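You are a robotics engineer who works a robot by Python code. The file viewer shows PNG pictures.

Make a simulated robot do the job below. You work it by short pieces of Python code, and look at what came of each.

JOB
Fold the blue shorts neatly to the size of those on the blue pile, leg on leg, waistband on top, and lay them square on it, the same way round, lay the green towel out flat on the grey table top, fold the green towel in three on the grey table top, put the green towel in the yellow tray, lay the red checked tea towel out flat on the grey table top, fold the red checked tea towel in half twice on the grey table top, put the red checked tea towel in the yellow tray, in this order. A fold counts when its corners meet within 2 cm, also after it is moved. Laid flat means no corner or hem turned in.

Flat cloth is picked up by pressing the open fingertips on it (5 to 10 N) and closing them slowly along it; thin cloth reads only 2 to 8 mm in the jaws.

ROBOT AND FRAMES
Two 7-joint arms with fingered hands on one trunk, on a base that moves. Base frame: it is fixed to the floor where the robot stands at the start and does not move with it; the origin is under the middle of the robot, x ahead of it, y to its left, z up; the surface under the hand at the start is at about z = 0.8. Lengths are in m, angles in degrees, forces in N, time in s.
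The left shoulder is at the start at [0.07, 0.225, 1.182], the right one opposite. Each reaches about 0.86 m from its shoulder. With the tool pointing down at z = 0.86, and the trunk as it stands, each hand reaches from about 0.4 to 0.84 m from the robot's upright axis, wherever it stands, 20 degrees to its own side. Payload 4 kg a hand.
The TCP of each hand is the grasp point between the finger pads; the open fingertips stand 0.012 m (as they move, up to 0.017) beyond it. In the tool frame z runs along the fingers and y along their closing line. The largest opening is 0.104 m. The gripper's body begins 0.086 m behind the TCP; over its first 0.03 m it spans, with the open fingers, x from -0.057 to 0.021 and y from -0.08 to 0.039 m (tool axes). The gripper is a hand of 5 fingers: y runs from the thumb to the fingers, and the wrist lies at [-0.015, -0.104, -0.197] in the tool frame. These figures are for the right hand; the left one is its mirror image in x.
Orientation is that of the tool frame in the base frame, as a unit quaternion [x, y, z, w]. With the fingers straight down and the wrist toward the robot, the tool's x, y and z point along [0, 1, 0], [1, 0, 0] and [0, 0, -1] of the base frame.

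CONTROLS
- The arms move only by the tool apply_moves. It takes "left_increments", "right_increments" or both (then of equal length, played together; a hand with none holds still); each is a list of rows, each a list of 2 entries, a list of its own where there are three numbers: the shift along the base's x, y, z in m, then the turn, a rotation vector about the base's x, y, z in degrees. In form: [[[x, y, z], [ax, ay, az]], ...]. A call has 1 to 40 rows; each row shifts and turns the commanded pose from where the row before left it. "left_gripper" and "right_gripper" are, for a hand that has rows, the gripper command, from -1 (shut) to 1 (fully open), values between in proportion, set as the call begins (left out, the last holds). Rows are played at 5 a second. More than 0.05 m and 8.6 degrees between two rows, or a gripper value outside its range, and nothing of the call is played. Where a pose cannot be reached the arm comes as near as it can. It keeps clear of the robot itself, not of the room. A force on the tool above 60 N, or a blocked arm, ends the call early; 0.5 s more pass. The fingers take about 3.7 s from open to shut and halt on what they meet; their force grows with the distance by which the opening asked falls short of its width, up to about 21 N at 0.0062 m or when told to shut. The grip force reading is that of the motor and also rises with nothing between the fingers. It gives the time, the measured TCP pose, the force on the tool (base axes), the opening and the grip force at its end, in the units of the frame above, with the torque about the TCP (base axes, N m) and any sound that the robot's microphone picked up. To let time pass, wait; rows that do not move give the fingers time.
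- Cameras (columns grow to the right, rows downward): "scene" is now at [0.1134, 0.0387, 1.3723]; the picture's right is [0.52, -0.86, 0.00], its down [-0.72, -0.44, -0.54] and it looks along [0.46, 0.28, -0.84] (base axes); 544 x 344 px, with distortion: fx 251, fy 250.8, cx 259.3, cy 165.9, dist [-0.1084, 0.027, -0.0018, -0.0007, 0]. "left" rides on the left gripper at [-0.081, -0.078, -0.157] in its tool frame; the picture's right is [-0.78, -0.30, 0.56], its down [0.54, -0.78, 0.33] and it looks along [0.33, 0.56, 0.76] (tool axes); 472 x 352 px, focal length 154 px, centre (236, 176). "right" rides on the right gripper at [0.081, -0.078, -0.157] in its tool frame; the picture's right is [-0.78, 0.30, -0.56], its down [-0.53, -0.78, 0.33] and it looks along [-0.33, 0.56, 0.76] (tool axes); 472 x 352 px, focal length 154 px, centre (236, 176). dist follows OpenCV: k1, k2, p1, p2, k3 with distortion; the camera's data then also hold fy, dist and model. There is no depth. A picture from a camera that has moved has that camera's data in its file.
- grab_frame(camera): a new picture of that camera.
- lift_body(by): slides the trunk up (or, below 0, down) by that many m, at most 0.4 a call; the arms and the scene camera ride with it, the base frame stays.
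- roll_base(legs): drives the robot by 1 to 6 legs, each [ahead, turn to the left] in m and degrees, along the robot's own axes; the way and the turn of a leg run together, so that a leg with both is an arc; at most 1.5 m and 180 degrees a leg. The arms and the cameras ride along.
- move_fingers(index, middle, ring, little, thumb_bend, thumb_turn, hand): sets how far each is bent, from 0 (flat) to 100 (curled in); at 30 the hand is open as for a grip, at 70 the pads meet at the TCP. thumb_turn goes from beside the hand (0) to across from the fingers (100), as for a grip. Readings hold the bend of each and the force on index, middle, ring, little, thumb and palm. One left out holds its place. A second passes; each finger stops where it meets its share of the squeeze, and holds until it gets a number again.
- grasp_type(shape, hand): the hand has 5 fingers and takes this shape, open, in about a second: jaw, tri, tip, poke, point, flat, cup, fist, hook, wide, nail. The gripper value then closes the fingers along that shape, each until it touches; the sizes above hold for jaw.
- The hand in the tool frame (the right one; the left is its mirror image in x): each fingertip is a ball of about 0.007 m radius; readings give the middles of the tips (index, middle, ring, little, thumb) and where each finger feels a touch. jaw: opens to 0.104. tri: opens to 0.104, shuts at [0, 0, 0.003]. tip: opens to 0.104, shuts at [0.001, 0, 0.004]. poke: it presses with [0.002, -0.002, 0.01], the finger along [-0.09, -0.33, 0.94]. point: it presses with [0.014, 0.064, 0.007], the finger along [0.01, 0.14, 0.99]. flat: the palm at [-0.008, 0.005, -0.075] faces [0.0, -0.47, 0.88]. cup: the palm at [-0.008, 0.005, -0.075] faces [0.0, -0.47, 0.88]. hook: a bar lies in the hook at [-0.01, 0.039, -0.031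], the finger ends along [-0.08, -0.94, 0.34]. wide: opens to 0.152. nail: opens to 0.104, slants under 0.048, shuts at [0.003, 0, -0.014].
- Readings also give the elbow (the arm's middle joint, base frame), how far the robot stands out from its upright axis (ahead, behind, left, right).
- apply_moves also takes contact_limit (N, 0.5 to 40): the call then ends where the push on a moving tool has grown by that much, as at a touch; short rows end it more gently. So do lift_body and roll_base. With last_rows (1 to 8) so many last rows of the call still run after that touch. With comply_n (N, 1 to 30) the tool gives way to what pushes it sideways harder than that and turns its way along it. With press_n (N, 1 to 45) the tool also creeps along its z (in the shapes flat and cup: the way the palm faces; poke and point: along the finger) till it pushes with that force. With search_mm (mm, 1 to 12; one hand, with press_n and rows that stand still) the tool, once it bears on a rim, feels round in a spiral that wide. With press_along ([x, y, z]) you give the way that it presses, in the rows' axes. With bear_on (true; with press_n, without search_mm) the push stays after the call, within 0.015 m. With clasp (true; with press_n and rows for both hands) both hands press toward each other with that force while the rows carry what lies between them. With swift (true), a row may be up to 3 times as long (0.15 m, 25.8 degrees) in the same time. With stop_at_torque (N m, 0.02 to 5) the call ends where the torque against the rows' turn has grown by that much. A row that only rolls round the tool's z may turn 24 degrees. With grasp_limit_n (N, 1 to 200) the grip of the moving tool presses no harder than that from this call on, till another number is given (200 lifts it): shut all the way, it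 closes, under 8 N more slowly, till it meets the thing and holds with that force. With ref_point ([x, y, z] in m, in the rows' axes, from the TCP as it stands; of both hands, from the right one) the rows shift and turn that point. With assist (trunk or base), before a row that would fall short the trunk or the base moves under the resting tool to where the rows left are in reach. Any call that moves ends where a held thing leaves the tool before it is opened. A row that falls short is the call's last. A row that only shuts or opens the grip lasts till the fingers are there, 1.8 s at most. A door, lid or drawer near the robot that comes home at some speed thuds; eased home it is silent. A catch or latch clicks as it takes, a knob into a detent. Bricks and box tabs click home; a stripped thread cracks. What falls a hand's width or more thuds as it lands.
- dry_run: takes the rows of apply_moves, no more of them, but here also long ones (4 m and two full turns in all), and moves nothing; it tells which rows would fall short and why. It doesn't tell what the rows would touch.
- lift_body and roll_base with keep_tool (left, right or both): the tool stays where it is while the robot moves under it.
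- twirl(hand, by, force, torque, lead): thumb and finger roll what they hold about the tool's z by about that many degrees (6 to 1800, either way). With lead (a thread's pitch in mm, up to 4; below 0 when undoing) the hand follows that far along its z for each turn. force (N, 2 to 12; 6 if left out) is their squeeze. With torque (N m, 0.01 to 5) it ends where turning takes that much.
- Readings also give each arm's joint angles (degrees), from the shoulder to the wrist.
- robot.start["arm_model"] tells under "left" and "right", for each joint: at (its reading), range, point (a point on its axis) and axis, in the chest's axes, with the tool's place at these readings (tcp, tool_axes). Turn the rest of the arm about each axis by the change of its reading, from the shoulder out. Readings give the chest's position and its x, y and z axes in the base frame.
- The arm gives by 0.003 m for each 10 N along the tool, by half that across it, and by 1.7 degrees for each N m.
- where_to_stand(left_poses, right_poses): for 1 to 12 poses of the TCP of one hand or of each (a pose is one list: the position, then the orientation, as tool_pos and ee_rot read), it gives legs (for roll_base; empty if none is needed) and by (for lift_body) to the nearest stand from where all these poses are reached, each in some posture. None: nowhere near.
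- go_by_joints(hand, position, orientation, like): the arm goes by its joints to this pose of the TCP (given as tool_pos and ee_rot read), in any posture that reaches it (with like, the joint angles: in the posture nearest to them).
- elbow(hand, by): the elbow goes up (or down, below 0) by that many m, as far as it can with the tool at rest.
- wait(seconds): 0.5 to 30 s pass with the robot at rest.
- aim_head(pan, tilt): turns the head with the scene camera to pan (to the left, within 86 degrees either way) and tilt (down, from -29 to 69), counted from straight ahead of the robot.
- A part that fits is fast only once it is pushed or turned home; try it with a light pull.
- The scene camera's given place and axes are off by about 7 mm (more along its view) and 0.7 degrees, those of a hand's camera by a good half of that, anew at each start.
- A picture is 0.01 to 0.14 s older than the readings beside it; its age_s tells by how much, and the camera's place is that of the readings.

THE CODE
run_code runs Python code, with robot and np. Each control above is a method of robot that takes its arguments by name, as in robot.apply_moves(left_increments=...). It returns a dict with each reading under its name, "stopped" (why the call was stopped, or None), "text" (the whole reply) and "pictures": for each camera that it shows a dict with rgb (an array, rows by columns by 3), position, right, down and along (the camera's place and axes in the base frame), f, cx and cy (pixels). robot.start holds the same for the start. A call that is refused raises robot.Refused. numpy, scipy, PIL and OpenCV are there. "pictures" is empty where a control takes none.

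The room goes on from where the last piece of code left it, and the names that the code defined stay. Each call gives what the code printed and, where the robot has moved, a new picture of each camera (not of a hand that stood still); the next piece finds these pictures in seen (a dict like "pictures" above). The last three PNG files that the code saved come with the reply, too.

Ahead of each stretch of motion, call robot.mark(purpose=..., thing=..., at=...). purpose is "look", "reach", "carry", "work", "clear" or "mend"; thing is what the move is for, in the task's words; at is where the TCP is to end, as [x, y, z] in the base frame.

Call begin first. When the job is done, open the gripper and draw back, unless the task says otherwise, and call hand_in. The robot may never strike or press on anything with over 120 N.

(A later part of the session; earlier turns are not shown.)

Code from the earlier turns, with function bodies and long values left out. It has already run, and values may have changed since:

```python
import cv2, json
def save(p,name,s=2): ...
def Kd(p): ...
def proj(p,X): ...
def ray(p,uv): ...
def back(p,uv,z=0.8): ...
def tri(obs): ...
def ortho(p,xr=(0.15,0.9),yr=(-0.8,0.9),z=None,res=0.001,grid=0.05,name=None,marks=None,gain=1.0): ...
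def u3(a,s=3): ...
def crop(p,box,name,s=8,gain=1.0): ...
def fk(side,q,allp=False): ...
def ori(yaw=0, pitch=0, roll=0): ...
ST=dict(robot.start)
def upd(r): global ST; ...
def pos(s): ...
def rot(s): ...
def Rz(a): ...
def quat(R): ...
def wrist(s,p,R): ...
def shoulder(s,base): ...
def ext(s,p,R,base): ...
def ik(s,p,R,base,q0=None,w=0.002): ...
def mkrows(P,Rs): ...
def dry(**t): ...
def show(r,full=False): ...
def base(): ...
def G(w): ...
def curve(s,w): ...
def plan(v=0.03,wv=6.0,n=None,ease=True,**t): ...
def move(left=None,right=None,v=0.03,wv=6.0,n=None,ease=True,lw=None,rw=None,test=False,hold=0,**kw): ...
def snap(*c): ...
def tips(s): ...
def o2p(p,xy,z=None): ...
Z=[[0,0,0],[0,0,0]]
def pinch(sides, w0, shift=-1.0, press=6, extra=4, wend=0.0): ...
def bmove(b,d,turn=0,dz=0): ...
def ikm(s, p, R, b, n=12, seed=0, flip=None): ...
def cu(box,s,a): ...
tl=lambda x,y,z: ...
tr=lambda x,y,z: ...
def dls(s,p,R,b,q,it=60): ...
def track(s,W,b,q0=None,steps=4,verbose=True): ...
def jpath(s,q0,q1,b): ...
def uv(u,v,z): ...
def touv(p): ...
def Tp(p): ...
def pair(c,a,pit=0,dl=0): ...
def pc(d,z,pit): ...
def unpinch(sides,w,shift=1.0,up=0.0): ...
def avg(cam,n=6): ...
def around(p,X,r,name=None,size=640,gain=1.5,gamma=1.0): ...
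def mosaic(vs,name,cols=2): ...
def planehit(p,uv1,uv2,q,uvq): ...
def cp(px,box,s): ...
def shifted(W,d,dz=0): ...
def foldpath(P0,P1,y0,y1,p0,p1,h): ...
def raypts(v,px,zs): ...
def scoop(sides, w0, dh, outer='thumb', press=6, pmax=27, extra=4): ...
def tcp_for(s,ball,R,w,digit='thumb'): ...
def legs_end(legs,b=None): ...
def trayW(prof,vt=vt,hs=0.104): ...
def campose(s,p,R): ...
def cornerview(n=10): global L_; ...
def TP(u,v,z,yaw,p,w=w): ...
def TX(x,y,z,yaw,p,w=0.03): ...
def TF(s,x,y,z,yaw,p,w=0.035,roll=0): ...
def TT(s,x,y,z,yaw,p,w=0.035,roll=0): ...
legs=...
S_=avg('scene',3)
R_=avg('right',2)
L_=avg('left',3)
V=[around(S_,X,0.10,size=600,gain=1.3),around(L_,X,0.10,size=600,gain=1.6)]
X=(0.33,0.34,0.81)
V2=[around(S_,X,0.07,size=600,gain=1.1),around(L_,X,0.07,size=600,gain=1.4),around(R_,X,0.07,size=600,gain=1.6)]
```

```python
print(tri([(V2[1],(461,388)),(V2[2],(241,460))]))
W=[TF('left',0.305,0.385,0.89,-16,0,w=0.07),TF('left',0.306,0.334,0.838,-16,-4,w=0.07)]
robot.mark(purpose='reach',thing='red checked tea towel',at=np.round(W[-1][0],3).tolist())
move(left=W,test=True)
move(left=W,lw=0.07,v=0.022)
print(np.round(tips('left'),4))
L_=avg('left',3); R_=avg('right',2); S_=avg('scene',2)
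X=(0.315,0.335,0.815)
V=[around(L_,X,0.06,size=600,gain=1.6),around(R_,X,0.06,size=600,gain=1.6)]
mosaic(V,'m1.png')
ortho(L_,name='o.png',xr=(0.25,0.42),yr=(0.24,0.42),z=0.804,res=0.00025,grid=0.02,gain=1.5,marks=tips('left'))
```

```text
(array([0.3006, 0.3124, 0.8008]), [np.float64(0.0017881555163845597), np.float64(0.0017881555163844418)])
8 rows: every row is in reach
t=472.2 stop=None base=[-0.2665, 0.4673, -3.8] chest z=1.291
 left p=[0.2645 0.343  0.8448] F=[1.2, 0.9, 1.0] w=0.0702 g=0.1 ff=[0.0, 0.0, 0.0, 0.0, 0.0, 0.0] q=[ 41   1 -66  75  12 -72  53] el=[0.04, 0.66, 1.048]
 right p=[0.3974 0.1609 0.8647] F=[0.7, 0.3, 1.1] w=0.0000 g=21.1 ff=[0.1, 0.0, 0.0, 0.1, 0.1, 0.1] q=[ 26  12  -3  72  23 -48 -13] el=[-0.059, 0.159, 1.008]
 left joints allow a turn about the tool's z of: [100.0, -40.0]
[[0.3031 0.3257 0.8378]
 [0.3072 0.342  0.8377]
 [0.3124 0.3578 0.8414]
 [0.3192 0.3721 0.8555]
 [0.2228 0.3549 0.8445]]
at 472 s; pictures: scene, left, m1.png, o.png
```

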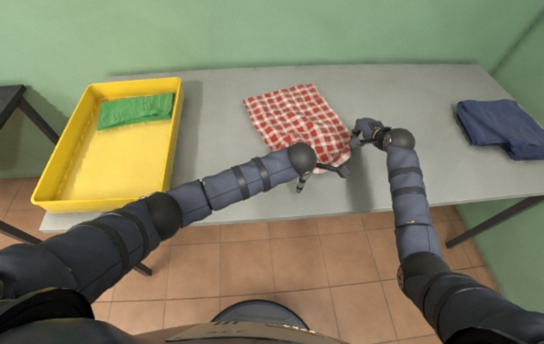

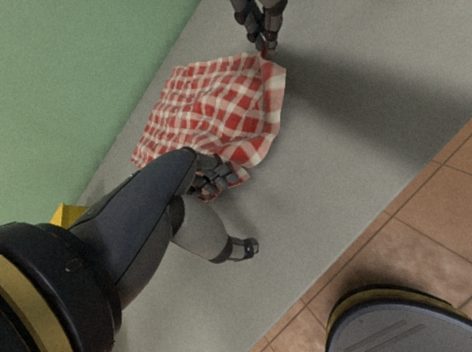

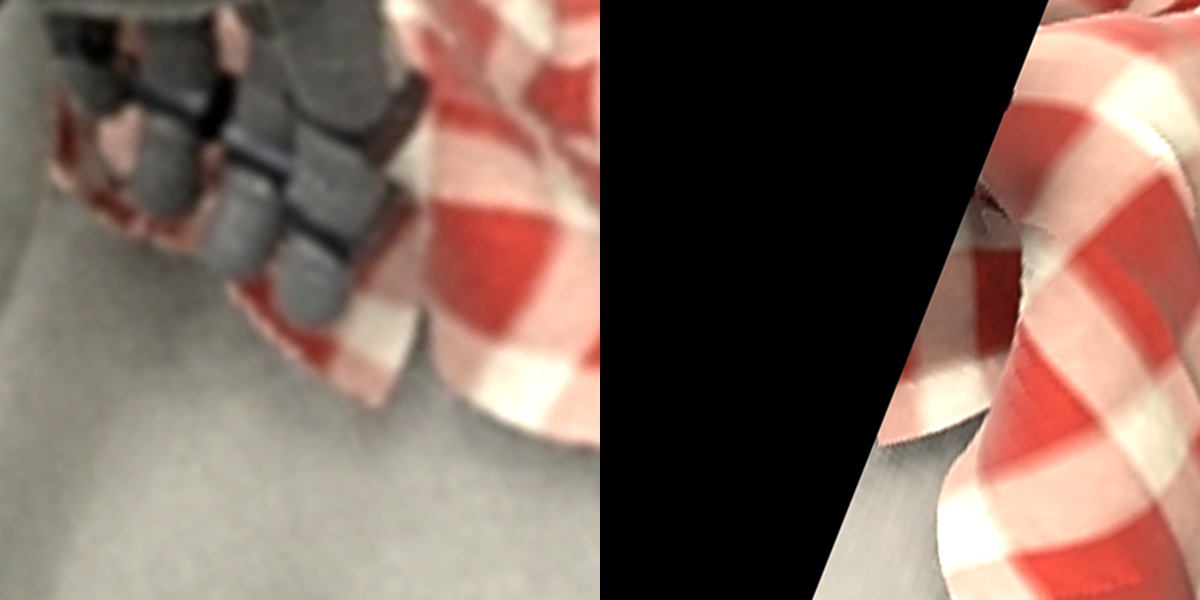

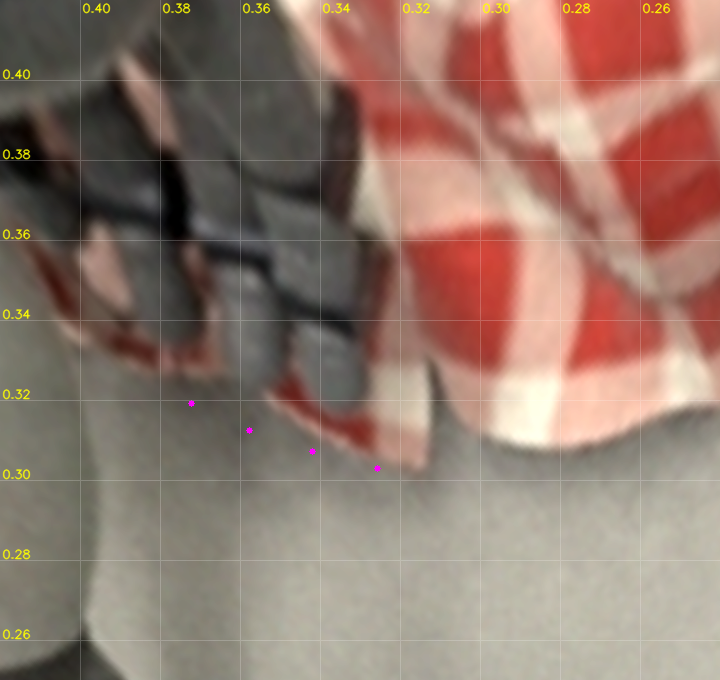

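```python
p=pos('left')
robot.mark(purpose='reach',thing='red checked tea towel',at=[0.281,0.341,0.818])
move(left=[(p+[0.007,-0.001,-0.019],None),(p+[0.0165,-0.002,-0.0265],None)],v=0.008)
print(np.round(tips('left'),4))
show(robot.apply_moves(left_increments=[Z]*4,press_n=7))
print(np.round(tips('left'),4))
L_=avg('left',3)
V=[around(L_,X,0.06,size=600,gain=1.6)]
ortho(L_,name='o.png',xr=(0.25,0.42),yr=(0.24,0.42),z=0.804,res=0.00025,grid=0.02,gain=1.5,marks=tips('left'))
```

```text
t=474.1 stop=None base=[-0.2665, 0.4673, -3.8] chest z=1.291
 left p=[0.2809 0.3415 0.8189] F=[-0.3, -0.2, 0.3] w=0.0702 g=0.0 ff=[0.0, 0.0, 0.0, 0.0, 0.0, 0.1] q=[ 41  -1 -66  67  12 -66  51] el=[0.04, 0.648, 1.049]
 right p=[0.3973 0.1608 0.8648] F=[0.7, 0.3, 1.0] w=0.0000 g=20.7 ff=[0.0, 0.0, 0.1, 0.0, 0.0, 0.0] q=[ 26  12  -3  72  23 -48 -13] el=[-0.059, 0.159, 1.008]
 left joints allow a turn about the tool's z of: [90.0, -30.0]
[[0.3194 0.3242 0.812 ]
 [0.3236 0.3404 0.8118]
 [0.3288 0.3562 0.8155]
 [0.3356 0.3706 0.8296]
 [0.2393 0.3535 0.8185]]
t=475.3 stop=None base=[-0.2665, 0.4673, -3.8] chest z=1.291
 left p=[0.2815 0.341  0.8149] F=[0.4, 0.8, 6.1] w=0.0699 g=0.1 ff=[0.0, 0.1, 0.1, 0.0, 0.0, 0.0] q=[ 41  -2 -66  66  11 -65  52] el=[0.039, 0.647, 1.048]
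 right p=[0.3969 0.161  0.8651] F=[0.6, 0.4, 1.0] w=0.0000 g=21.6 ff=[0.0, 0.0, 0.1, 0.0, 0.0, 0.0] q=[ 26  12  -3  72  23 -48 -13] el=[-0.059, 0.159, 1.008]
 left joints allow a turn about the tool's z of: [80.0, -30.0]
[[0.3201 0.3237 0.8083]
 [0.3242 0.34   0.8081]
 [0.3294 0.3558 0.8118]
 [0.3361 0.3702 0.8259]
 [0.2398 0.3529 0.8142]]
at 475 s; pictures: scene, left, o.png
```

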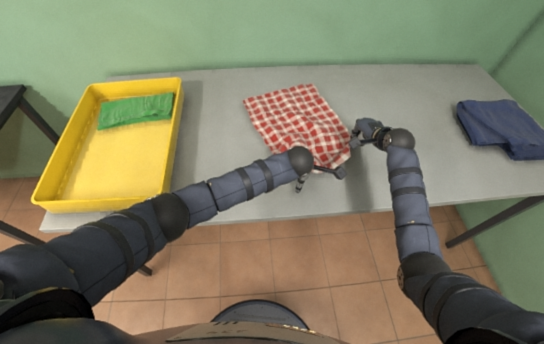

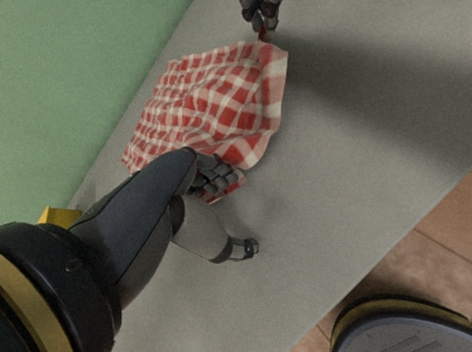

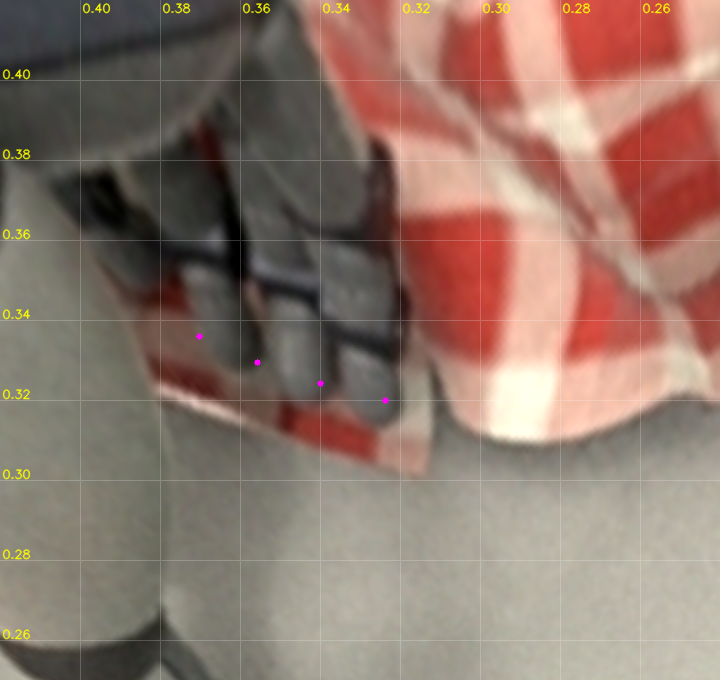

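```python
zb=0.8082
def TFz(x,y,yaw,p,w,z):
    P,R=TF('left',x,y,0.81,yaw,p,w=w); P[2]=z; return (P,R)
W=[TFz(0.292,0.37,-30,-4,0.07,0.8149),TFz(0.28,0.445,-44,-4,0.07,0.8149)]
print(W[-1][0])
robot.mark(purpose='work',thing='red checked tea towel',at=np.round(W[-1][0],3).tolist())
move(left=W,test=True)
move(left=W,v=0.013,wv=4,press_n=7)
print(np.round(tips('left'),4))
L_=avg('left',3); R_=avg('right',2); S_=avg('scene',2)
ortho(L_,name='o.png',xr=(0.2,0.5),yr=(0.15,0.55),z=0.804,res=0.0005,grid=0.02,gain=1.5,marks=tips('left'))
ortho(S_,name='o2.png',xr=(0.15,0.9),yr=(0.0,0.8),z=0.803,res=0.001,grid=0.05)
```

```text
[0.248  0.4725 0.8149]
8 rows: every row is in reach
t=478.4 stop=None base=[-0.2665, 0.4673, -3.8] chest z=1.291
 left p=[0.2476 0.471  0.8153] F=[0.6, -2.1, 5.4] w=0.0710 g=0.0 ff=[0.0, 0.0, 0.0, 0.0, 0.0, 0.1] q=[ 39  26 -68  89  35 -53  19] el=[0.024, 0.803, 1.059]
 right p=[0.3969 0.1611 0.8651] F=[0.3, 1.2, 0.8] w=0.0000 g=21.1 ff=[0.0, 0.0, 0.1, 0.1, 0.0, 0.0] q=[ 26  12  -3  72  23 -48 -13] el=[-0.059, 0.159, 1.008]
 left joints allow a turn about the tool's z of: [110.0, -110.0]
[[0.2719 0.4392 0.8091]
 [0.2848 0.4485 0.8084]
 [0.2968 0.4612 0.8121]
 [0.3095 0.4705 0.8263]
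 [0.2167 0.5013 0.815 ]]
at 478 s; pictures: scene, left, o.png, o2.png
```

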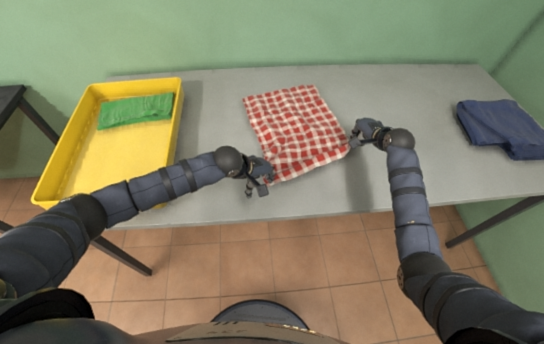

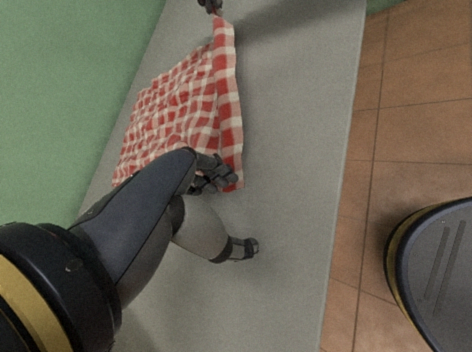

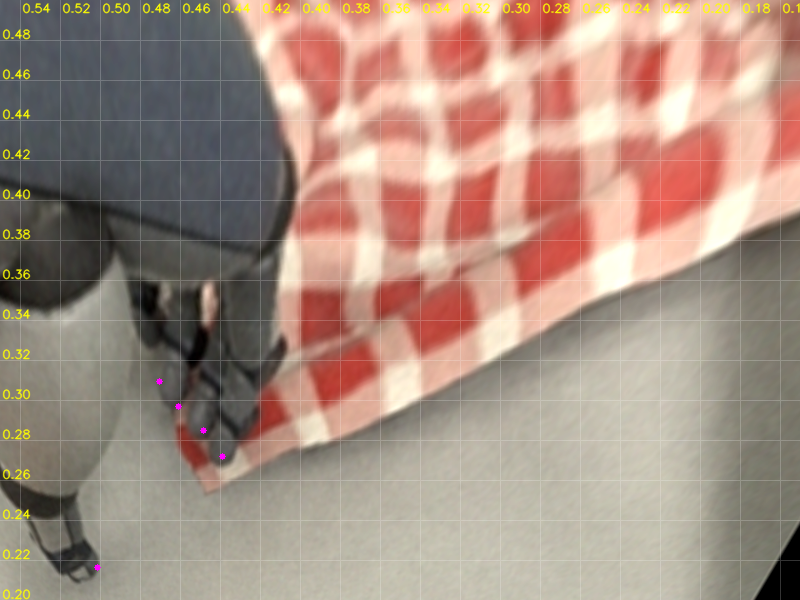

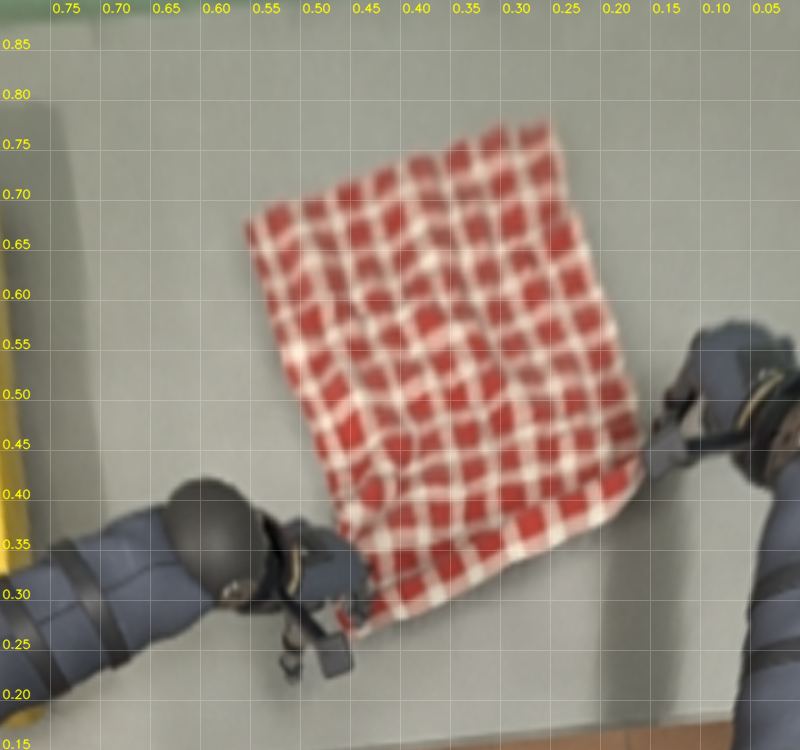

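```python
R_=avg('right',4)
V=[around(R_,pos('right'),0.06,size=600,gain=1.7),around(L_,pos('right'),0.06,size=600,gain=1.5),around(R_,(0.36,0.27,0.82),0.16,size=600,gain=1.6),around(L_,(0.45,0.35,0.81),0.25,size=600,gain=1.5)]
mosaic(V,'m1.png')
```

```text
at 478 s; pictures: m1.png
```

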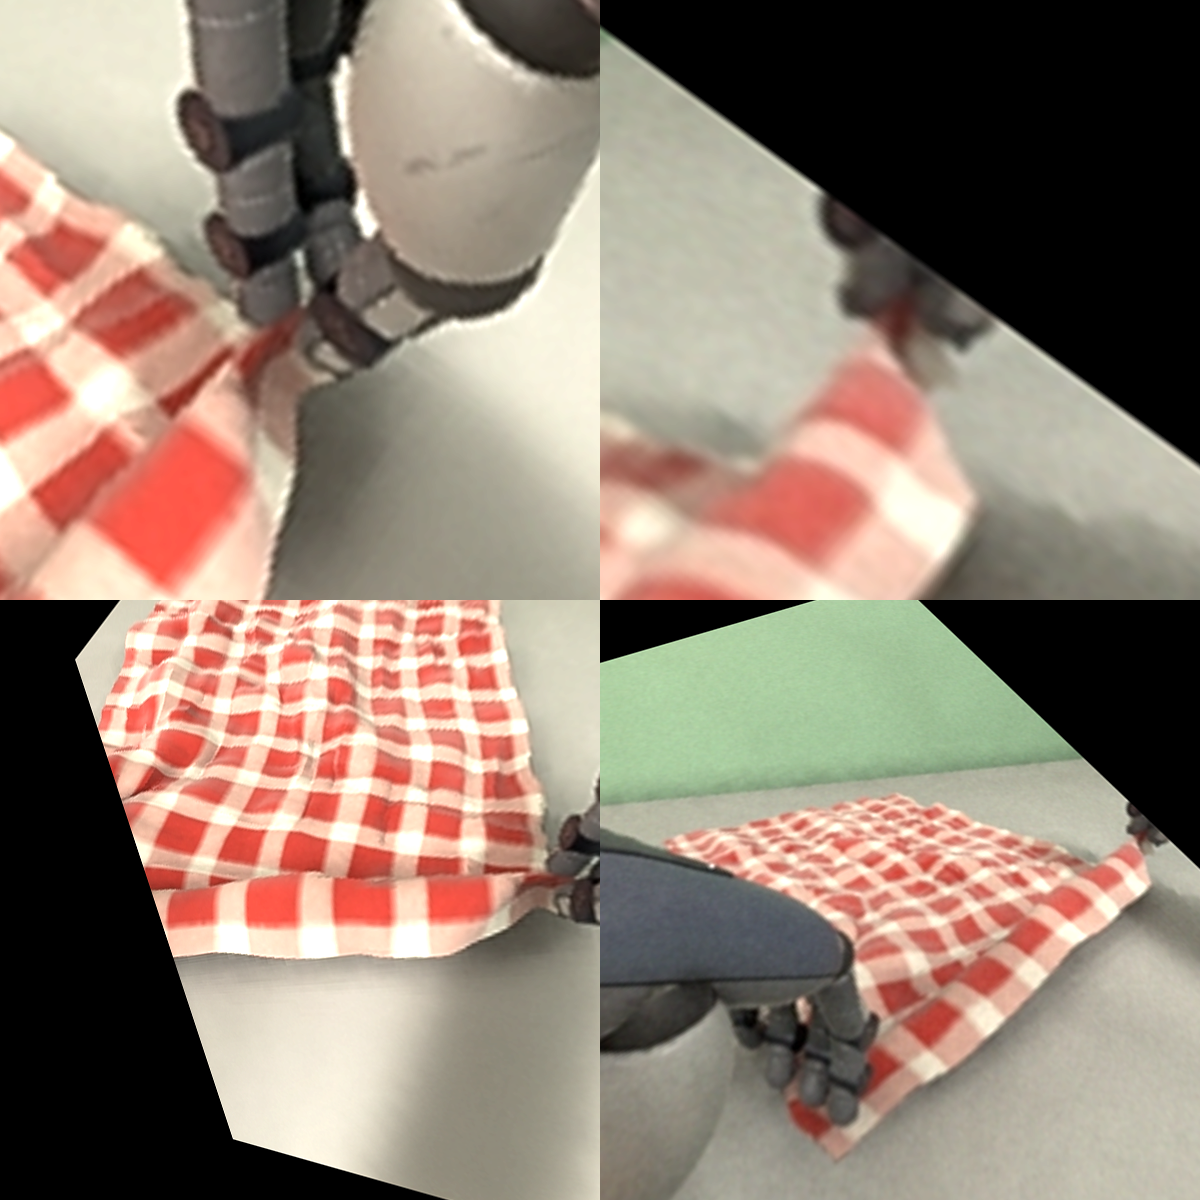

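```python
pl=pos('left'); zl=pl[2]
WL=[(pl+[-0.028,0.052,0],ori(-46,-4)),(pl+[-0.055,0.106,0],ori(-48,-4))]
WR=[((0.312,0.19,0.86),ori(9,18)),((0.232,0.237,0.853),ori(12,22))]
robot.mark(purpose='work',thing='red checked tea towel',at=[0.243,0.237,0.825])
move(left=WL,right=WR,test=True)
move(left=WL,right=WR,v=0.014)
print(np.round(tips('left'),4))
L_=avg('left',3); R_=avg('right',2); S_=avg('scene',2)
V=[around(R_,pos('right'),0.06,size=600,gain=1.7),around(L_,(0.25,0.45,0.81),0.15,size=600,gain=1.5),around(R_,(0.3,0.33,0.82),0.16,size=600,gain=1.6),around(L_,(0.45,0.4,0.81),0.25,size=600,gain=1.5)]
mosaic(V,'m1.png')
ortho(S_,name='o2.png',xr=(0.1,0.9),yr=(0.0,0.8),z=0.803,res=0.001,grid=0.05)
```

```text
9 rows: every row is in reach
t=482.1 stop=None base=[-0.2665, 0.4673, -3.8] chest z=1.291
 left p=[0.1927 0.577  0.815 ] F=[1.6, -2.9, 5.1] w=0.0702 g=0.0 ff=[0.0, 0.0, 0.1, 0.0, 0.1, 0.0] q=[ 32  46 -66 104  41 -47  14] el=[-0.031, 0.902, 1.09]
 right p=[0.2322 0.2368 0.8529] F=[0.8, 1.8, -1.1] w=0.0000 g=20.8 ff=[0.1, 0.0, 0.0, 0.0, 0.0, 0.1] q=[ -8  13  -4 108  22 -41 -12] el=[-0.24, 0.169, 0.969]
 left joints allow a turn about the tool's z of: [190.0, -130.0] | right joints allow a turn about the tool's z of: [20.0, -280.0]
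[[0.2161 0.5423 0.8086]
 [0.2296 0.5545 0.8085]
 [0.2412 0.5643 0.8119]
 [0.2544 0.573  0.8261]
 [0.1636 0.6091 0.8145]]
at 482 s; pictures: scene, right, left, m1.png, o2.png
```

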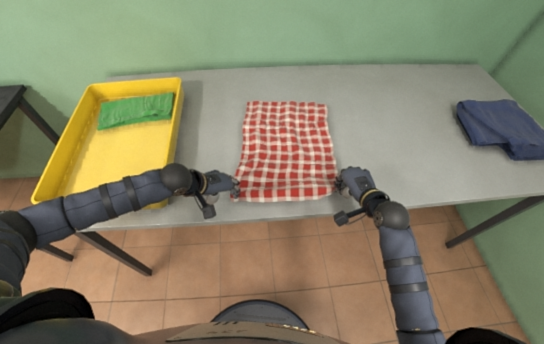

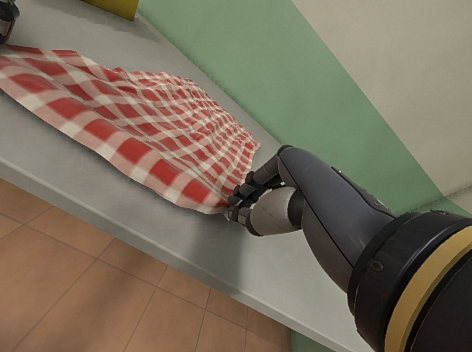

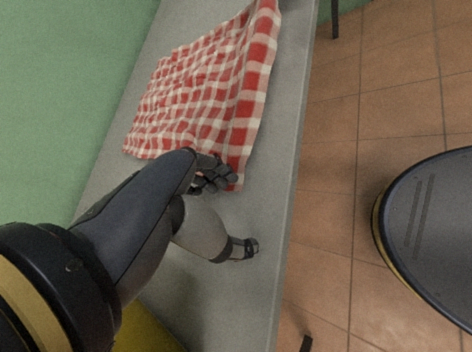

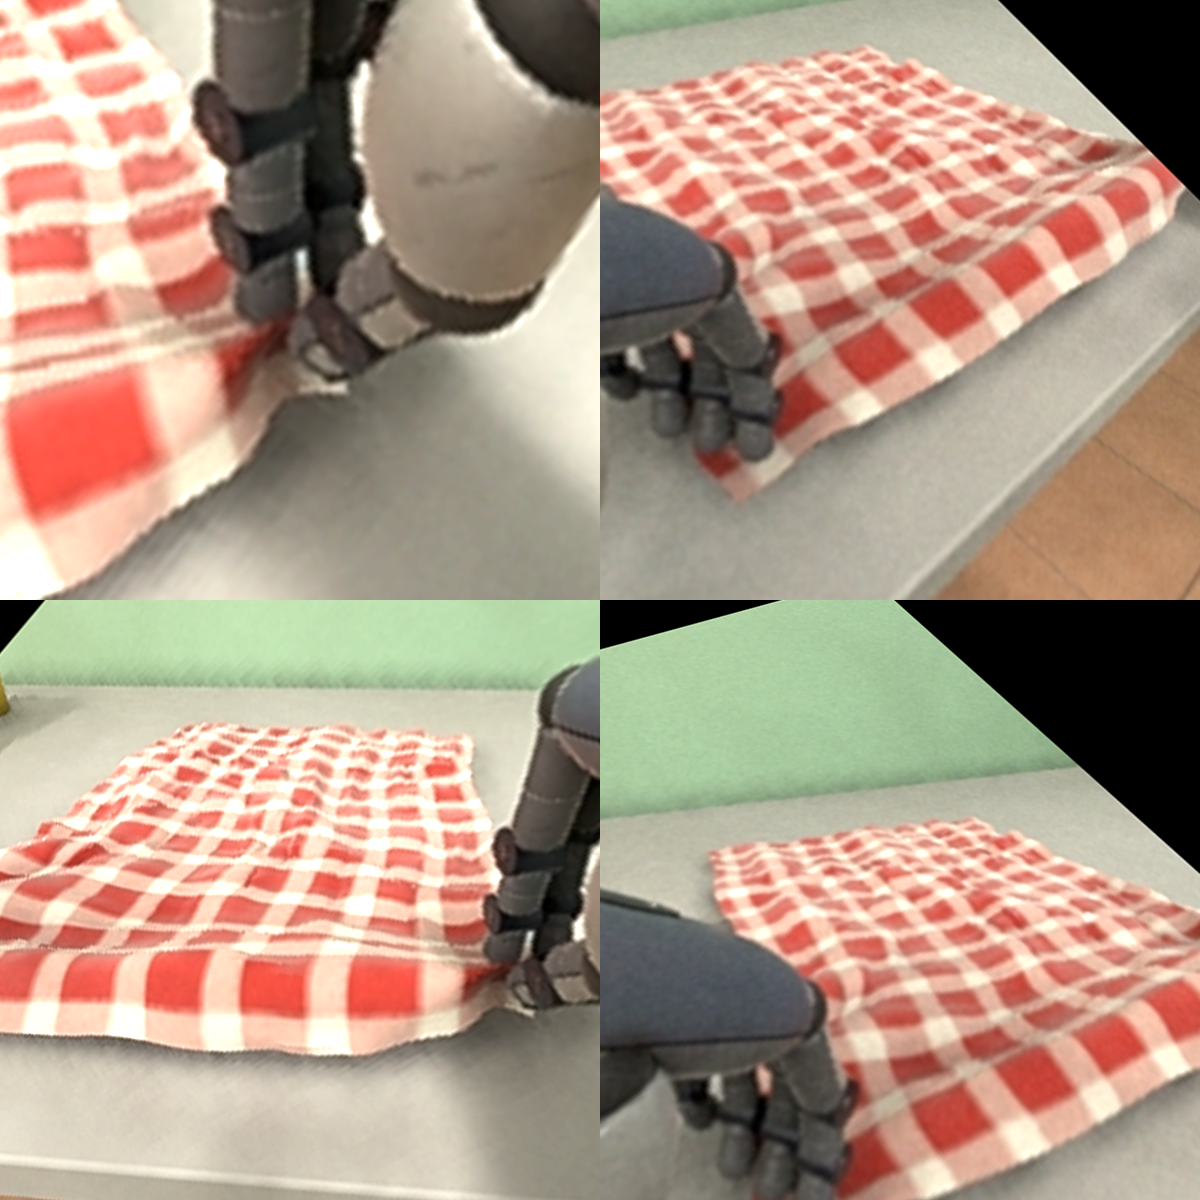

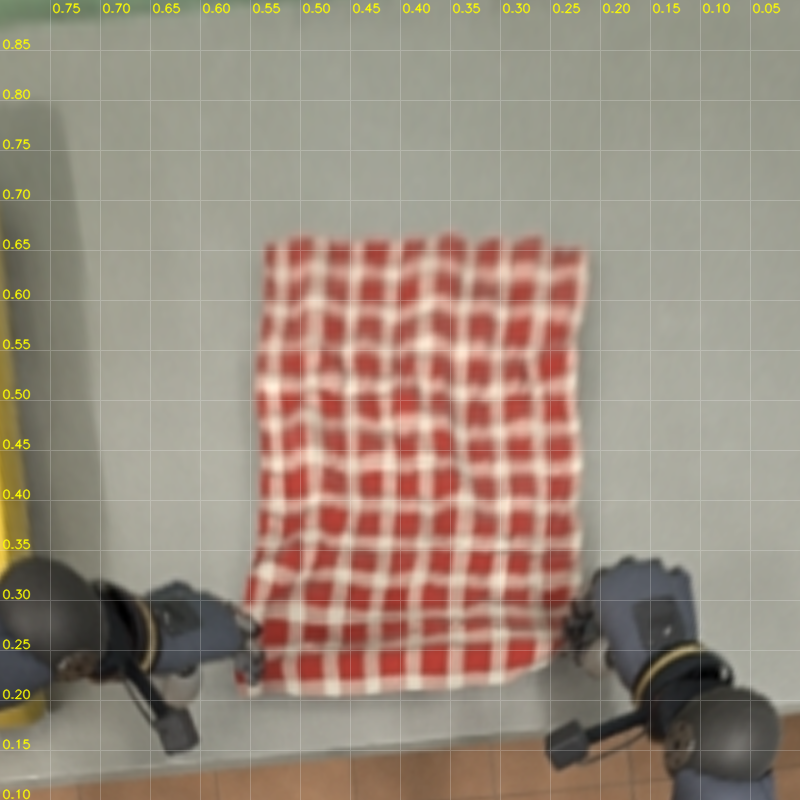

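```python
robot.mark(purpose='work',thing='red checked tea towel',at=[0.233,0.236,0.823])
move(right=[((0.233,0.2355,0.823),ori(10,22))],v=0.01)
robot.mark(purpose='clear',thing='red checked tea towel',at=[0.23,0.225,0.89])
unpinch(['right'],0.035,shift=0.0,up=0.008)
pl=pos('left'); pr=pos('right')
move(left=[(pl+[0,0,0.025],ori(-46,-3)),(pl+[0.03,0.0,0.09],ori(-30,0))],right=[(pr+[-0.002,-0.004,0.025],ori(10,20)),(pr+[0.02,-0.015,0.075],ori(10,12))],v=0.022,lw=0.035)
L_=avg('left',3); R_=avg('right',3); S_=avg('scene',3)
V=[around(R_,(0.23,0.24,0.81),0.08,size=600,gain=1.7),around(L_,(0.23,0.54,0.81),0.08,size=600,gain=1.5),around(R_,(0.4,0.36,0.81),0.25,size=600,gain=1.6),around(L_,(0.4,0.4,0.81),0.25,size=600,gain=1.5)]
mosaic(V,'m1.png')
ortho(S_,name='o2.png',xr=(0.1,0.8),yr=(0.05,0.75),z=0.803,res=0.0008,grid=0.05)
```

```text
t=483.7 stop=None base=[-0.2665, 0.4673, -3.8] chest z=1.290
 left p=[0.1927 0.5777 0.8155] F=[0.9, -2.4, 5.2] w=0.0702 g=0.1 ff=[0.0, 0.0, 0.0, 0.0, 0.1, 0.0] q=[ 32  46 -66 104  40 -47  14] el=[-0.031, 0.903, 1.09]
 right p=[0.2332 0.236  0.8231] F=[0.5, 1.7, -0.7] w=0.0000 g=21.3 ff=[0.1, 0.1, 0.0, 0.0, 0.0, 0.0] q=[ -8  13  -6 103  19 -35  -9] el=[-0.242, 0.169, 0.969]
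 right joints allow a turn about the tool's z of: [20.0, -280.0]
t=485.6 stop=None base=[-0.2665, 0.4673, -3.8] chest z=1.290
 left p=[0.1922 0.5779 0.815 ] F=[0.7, -1.2, 5.0] w=0.0702 g=0.0 ff=[0.0, 0.0, 0.0, 0.0, 0.0, 0.1] q=[ 32  46 -66 104  41 -47  14] el=[-0.031, 0.903, 1.09]
 right p=[0.2328 0.2351 0.8307] F=[0.9, 1.2, -0.2] w=0.0359 g=0.0 ff=[0.1, 0.0, 0.0, 0.1, 0.1, 0.1] q=[ -8  13  -6 104  19 -36  -8] el=[-0.242, 0.169, 0.969]
 right joints allow a turn about the tool's z of: [20.0, -280.0]
t=487.6 stop=None base=[-0.2665, 0.4673, -3.8] chest z=1.291
 left p=[0.2219 0.5802 0.9028] F=[0.6, 0.0, 0.3] w=0.0354 g=0.0 ff=[0.0, 0.0, 0.0, 0.0, 0.0, 0.1] q=[ 34  47 -59 115  32 -61  36] el=[-0.025, 0.908, 1.101]
 right p=[0.2529 0.2207 0.9062] F=[-0.3, 0.4, -1.1] w=0.0359 g=0.0 ff=[0.0, 0.0, 0.0, 0.0, 0.0, 0.1] q=[  4  16  -5 111  20 -64  -3] el=[-0.178, 0.148, 0.975]
 left joints allow a turn about the tool's z of: [200.0, -90.0] | right joints allow a turn about the tool's z of: [40.0, -210.0]
at 488 s; pictures: scene, right, left, m1.png, o2.png
```

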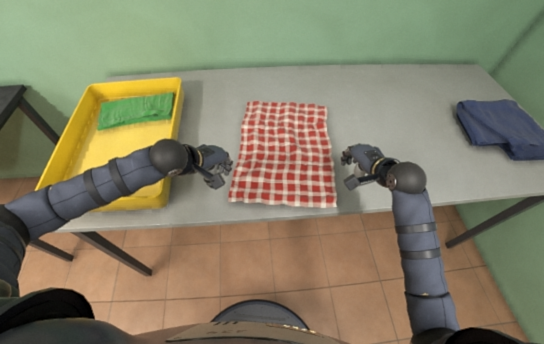

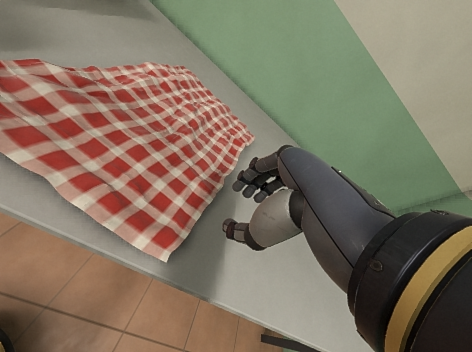

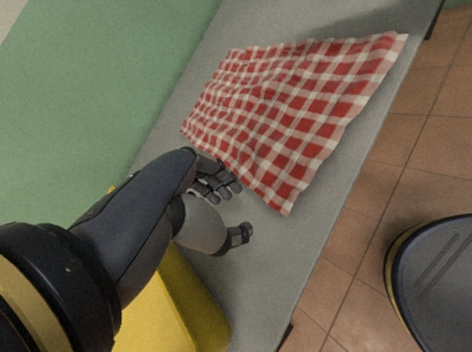

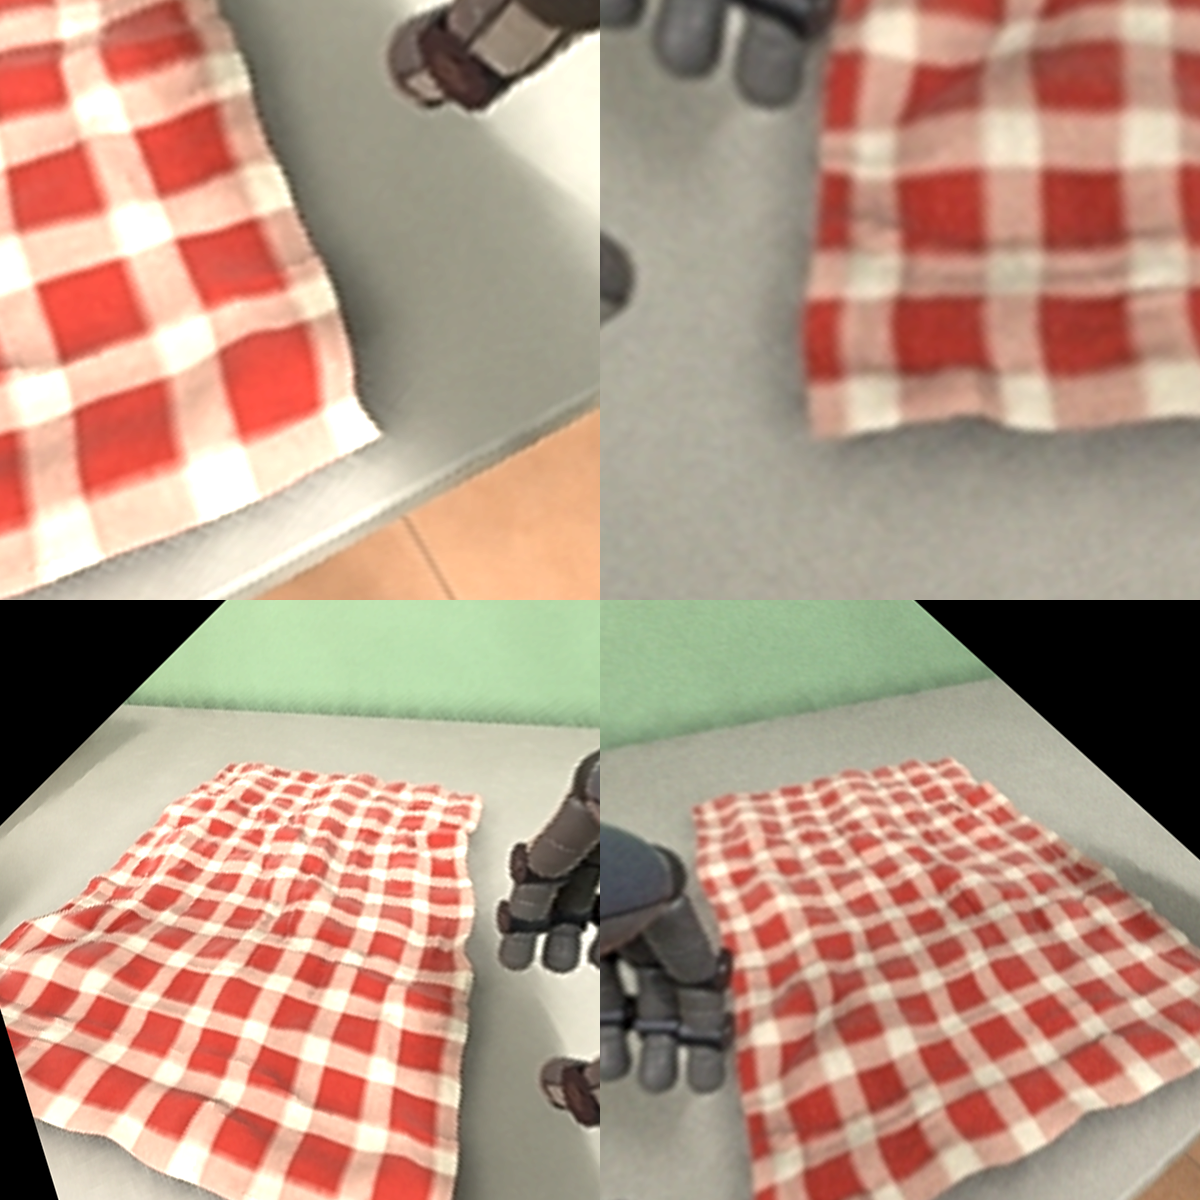

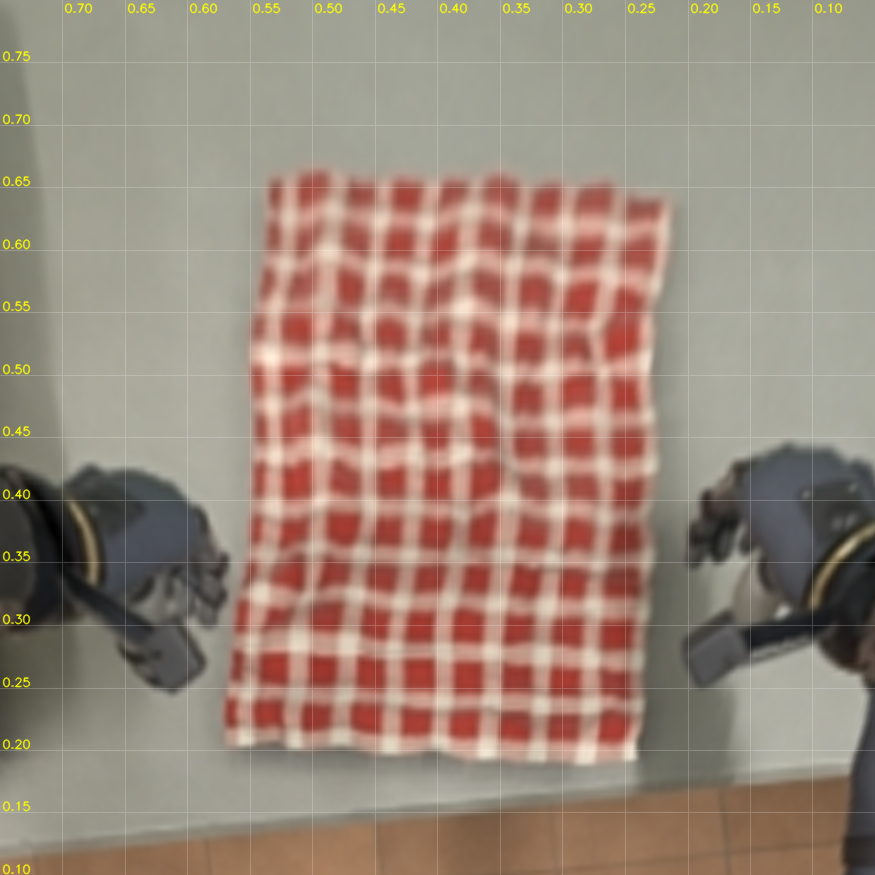

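```python
def sweep(ps,xr,yr,zs,res=0.001,win=21):
    best=None
    sc=[]
    for z in zs:
        ims=[]
        for p in ps:
            im=ortho(p,xr=xr,yr=yr,z=z,res=res).astype(np.float32)
            g=im[...,1]/(im[...,0]+8); g=cv2.GaussianBlur(g,(0,0),2.0)
            m=cv2.GaussianBlur(g,(0,0),win/2); s=np.sqrt(cv2.GaussianBlur((g-m)**2,(0,0),win/2))+0.01
            ims.append((g-m)/s)
        c=0
        for i in range(len(ims)):
            for j in range(i): c=c+cv2.GaussianBlur(ims[i]*ims[j],(0,0),win/3)
        sc.append(c)
    sc=np.array(sc); return np.array(zs)[sc.argmax(0)],sc.max(0)
xr=(0.17,0.69);yr=(0.2,0.6)
H,C=sweep([L_,R_,S_],xr,yr,np.arange(0.796,0.826,0.001))
im=ortho(S_,xr=xr,yr=yr,z=0.805)
hm=cv2.applyColorMap(np.clip((H-0.798)/0.028*255,0,255).astype(np.uint8),cv2.COLORMAP_JET)[...,::-1]
save(np.hstack([im,hm]),'h.png',2)
print((H[30:490:30,40:370:30]*1000-801).round().astype(int))
ortho(L_,name='o.png',xr=(0.15,0.7),yr=(0.18,0.62),z=0.803,res=0.0006,grid=0.05,gain=1.4)
ortho(R_,name='o2.png',xr=(0.15,0.7),yr=(0.18,0.62),z=0.803,res=0.0006,grid=0.05,gain=1.4)
```

```text
[[-5 10  4 13 11 12 15 18 13 13 15]
 [-1  8 14 12  5 12 15 20 14 24 16]
 [ 2  9 11 16 10 13  9 18 16 16 19]
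 [ 8 10 10 10 10 11 17 24 12 14 17]
 [11 12 13 20  7 10 17 24 23 18 21]
 [ 8 12 22 22 16 12 16 24 15 14 21]
 [ 6  7 14 16 11 17  6 19  6 13 19]
 [ 3  9 14 10 10 15 24 17  4  7 14]
 [-1  7 10  5  5 15 19 16 16 21 12]
 [ 2  4  7  1 10  7  6 16 19 18 16]
 [-1  2  7 18 10  8 -4 -3 16 17 15]
 [19  7 13 -1  8 10 17 24 15 16 -5]
 [ 9  8 11 15  8  7 12 18 20  5 12]
 [ 6  0 20 16  5 -2  8 11 13 18 24]
 [24 24  7  6  4 11  7  7  9 12 18]
 [24 24 24  3  9 12 11 15 11  8 16]]
at 488 s; pictures: h.png, o.png, o2.png
```

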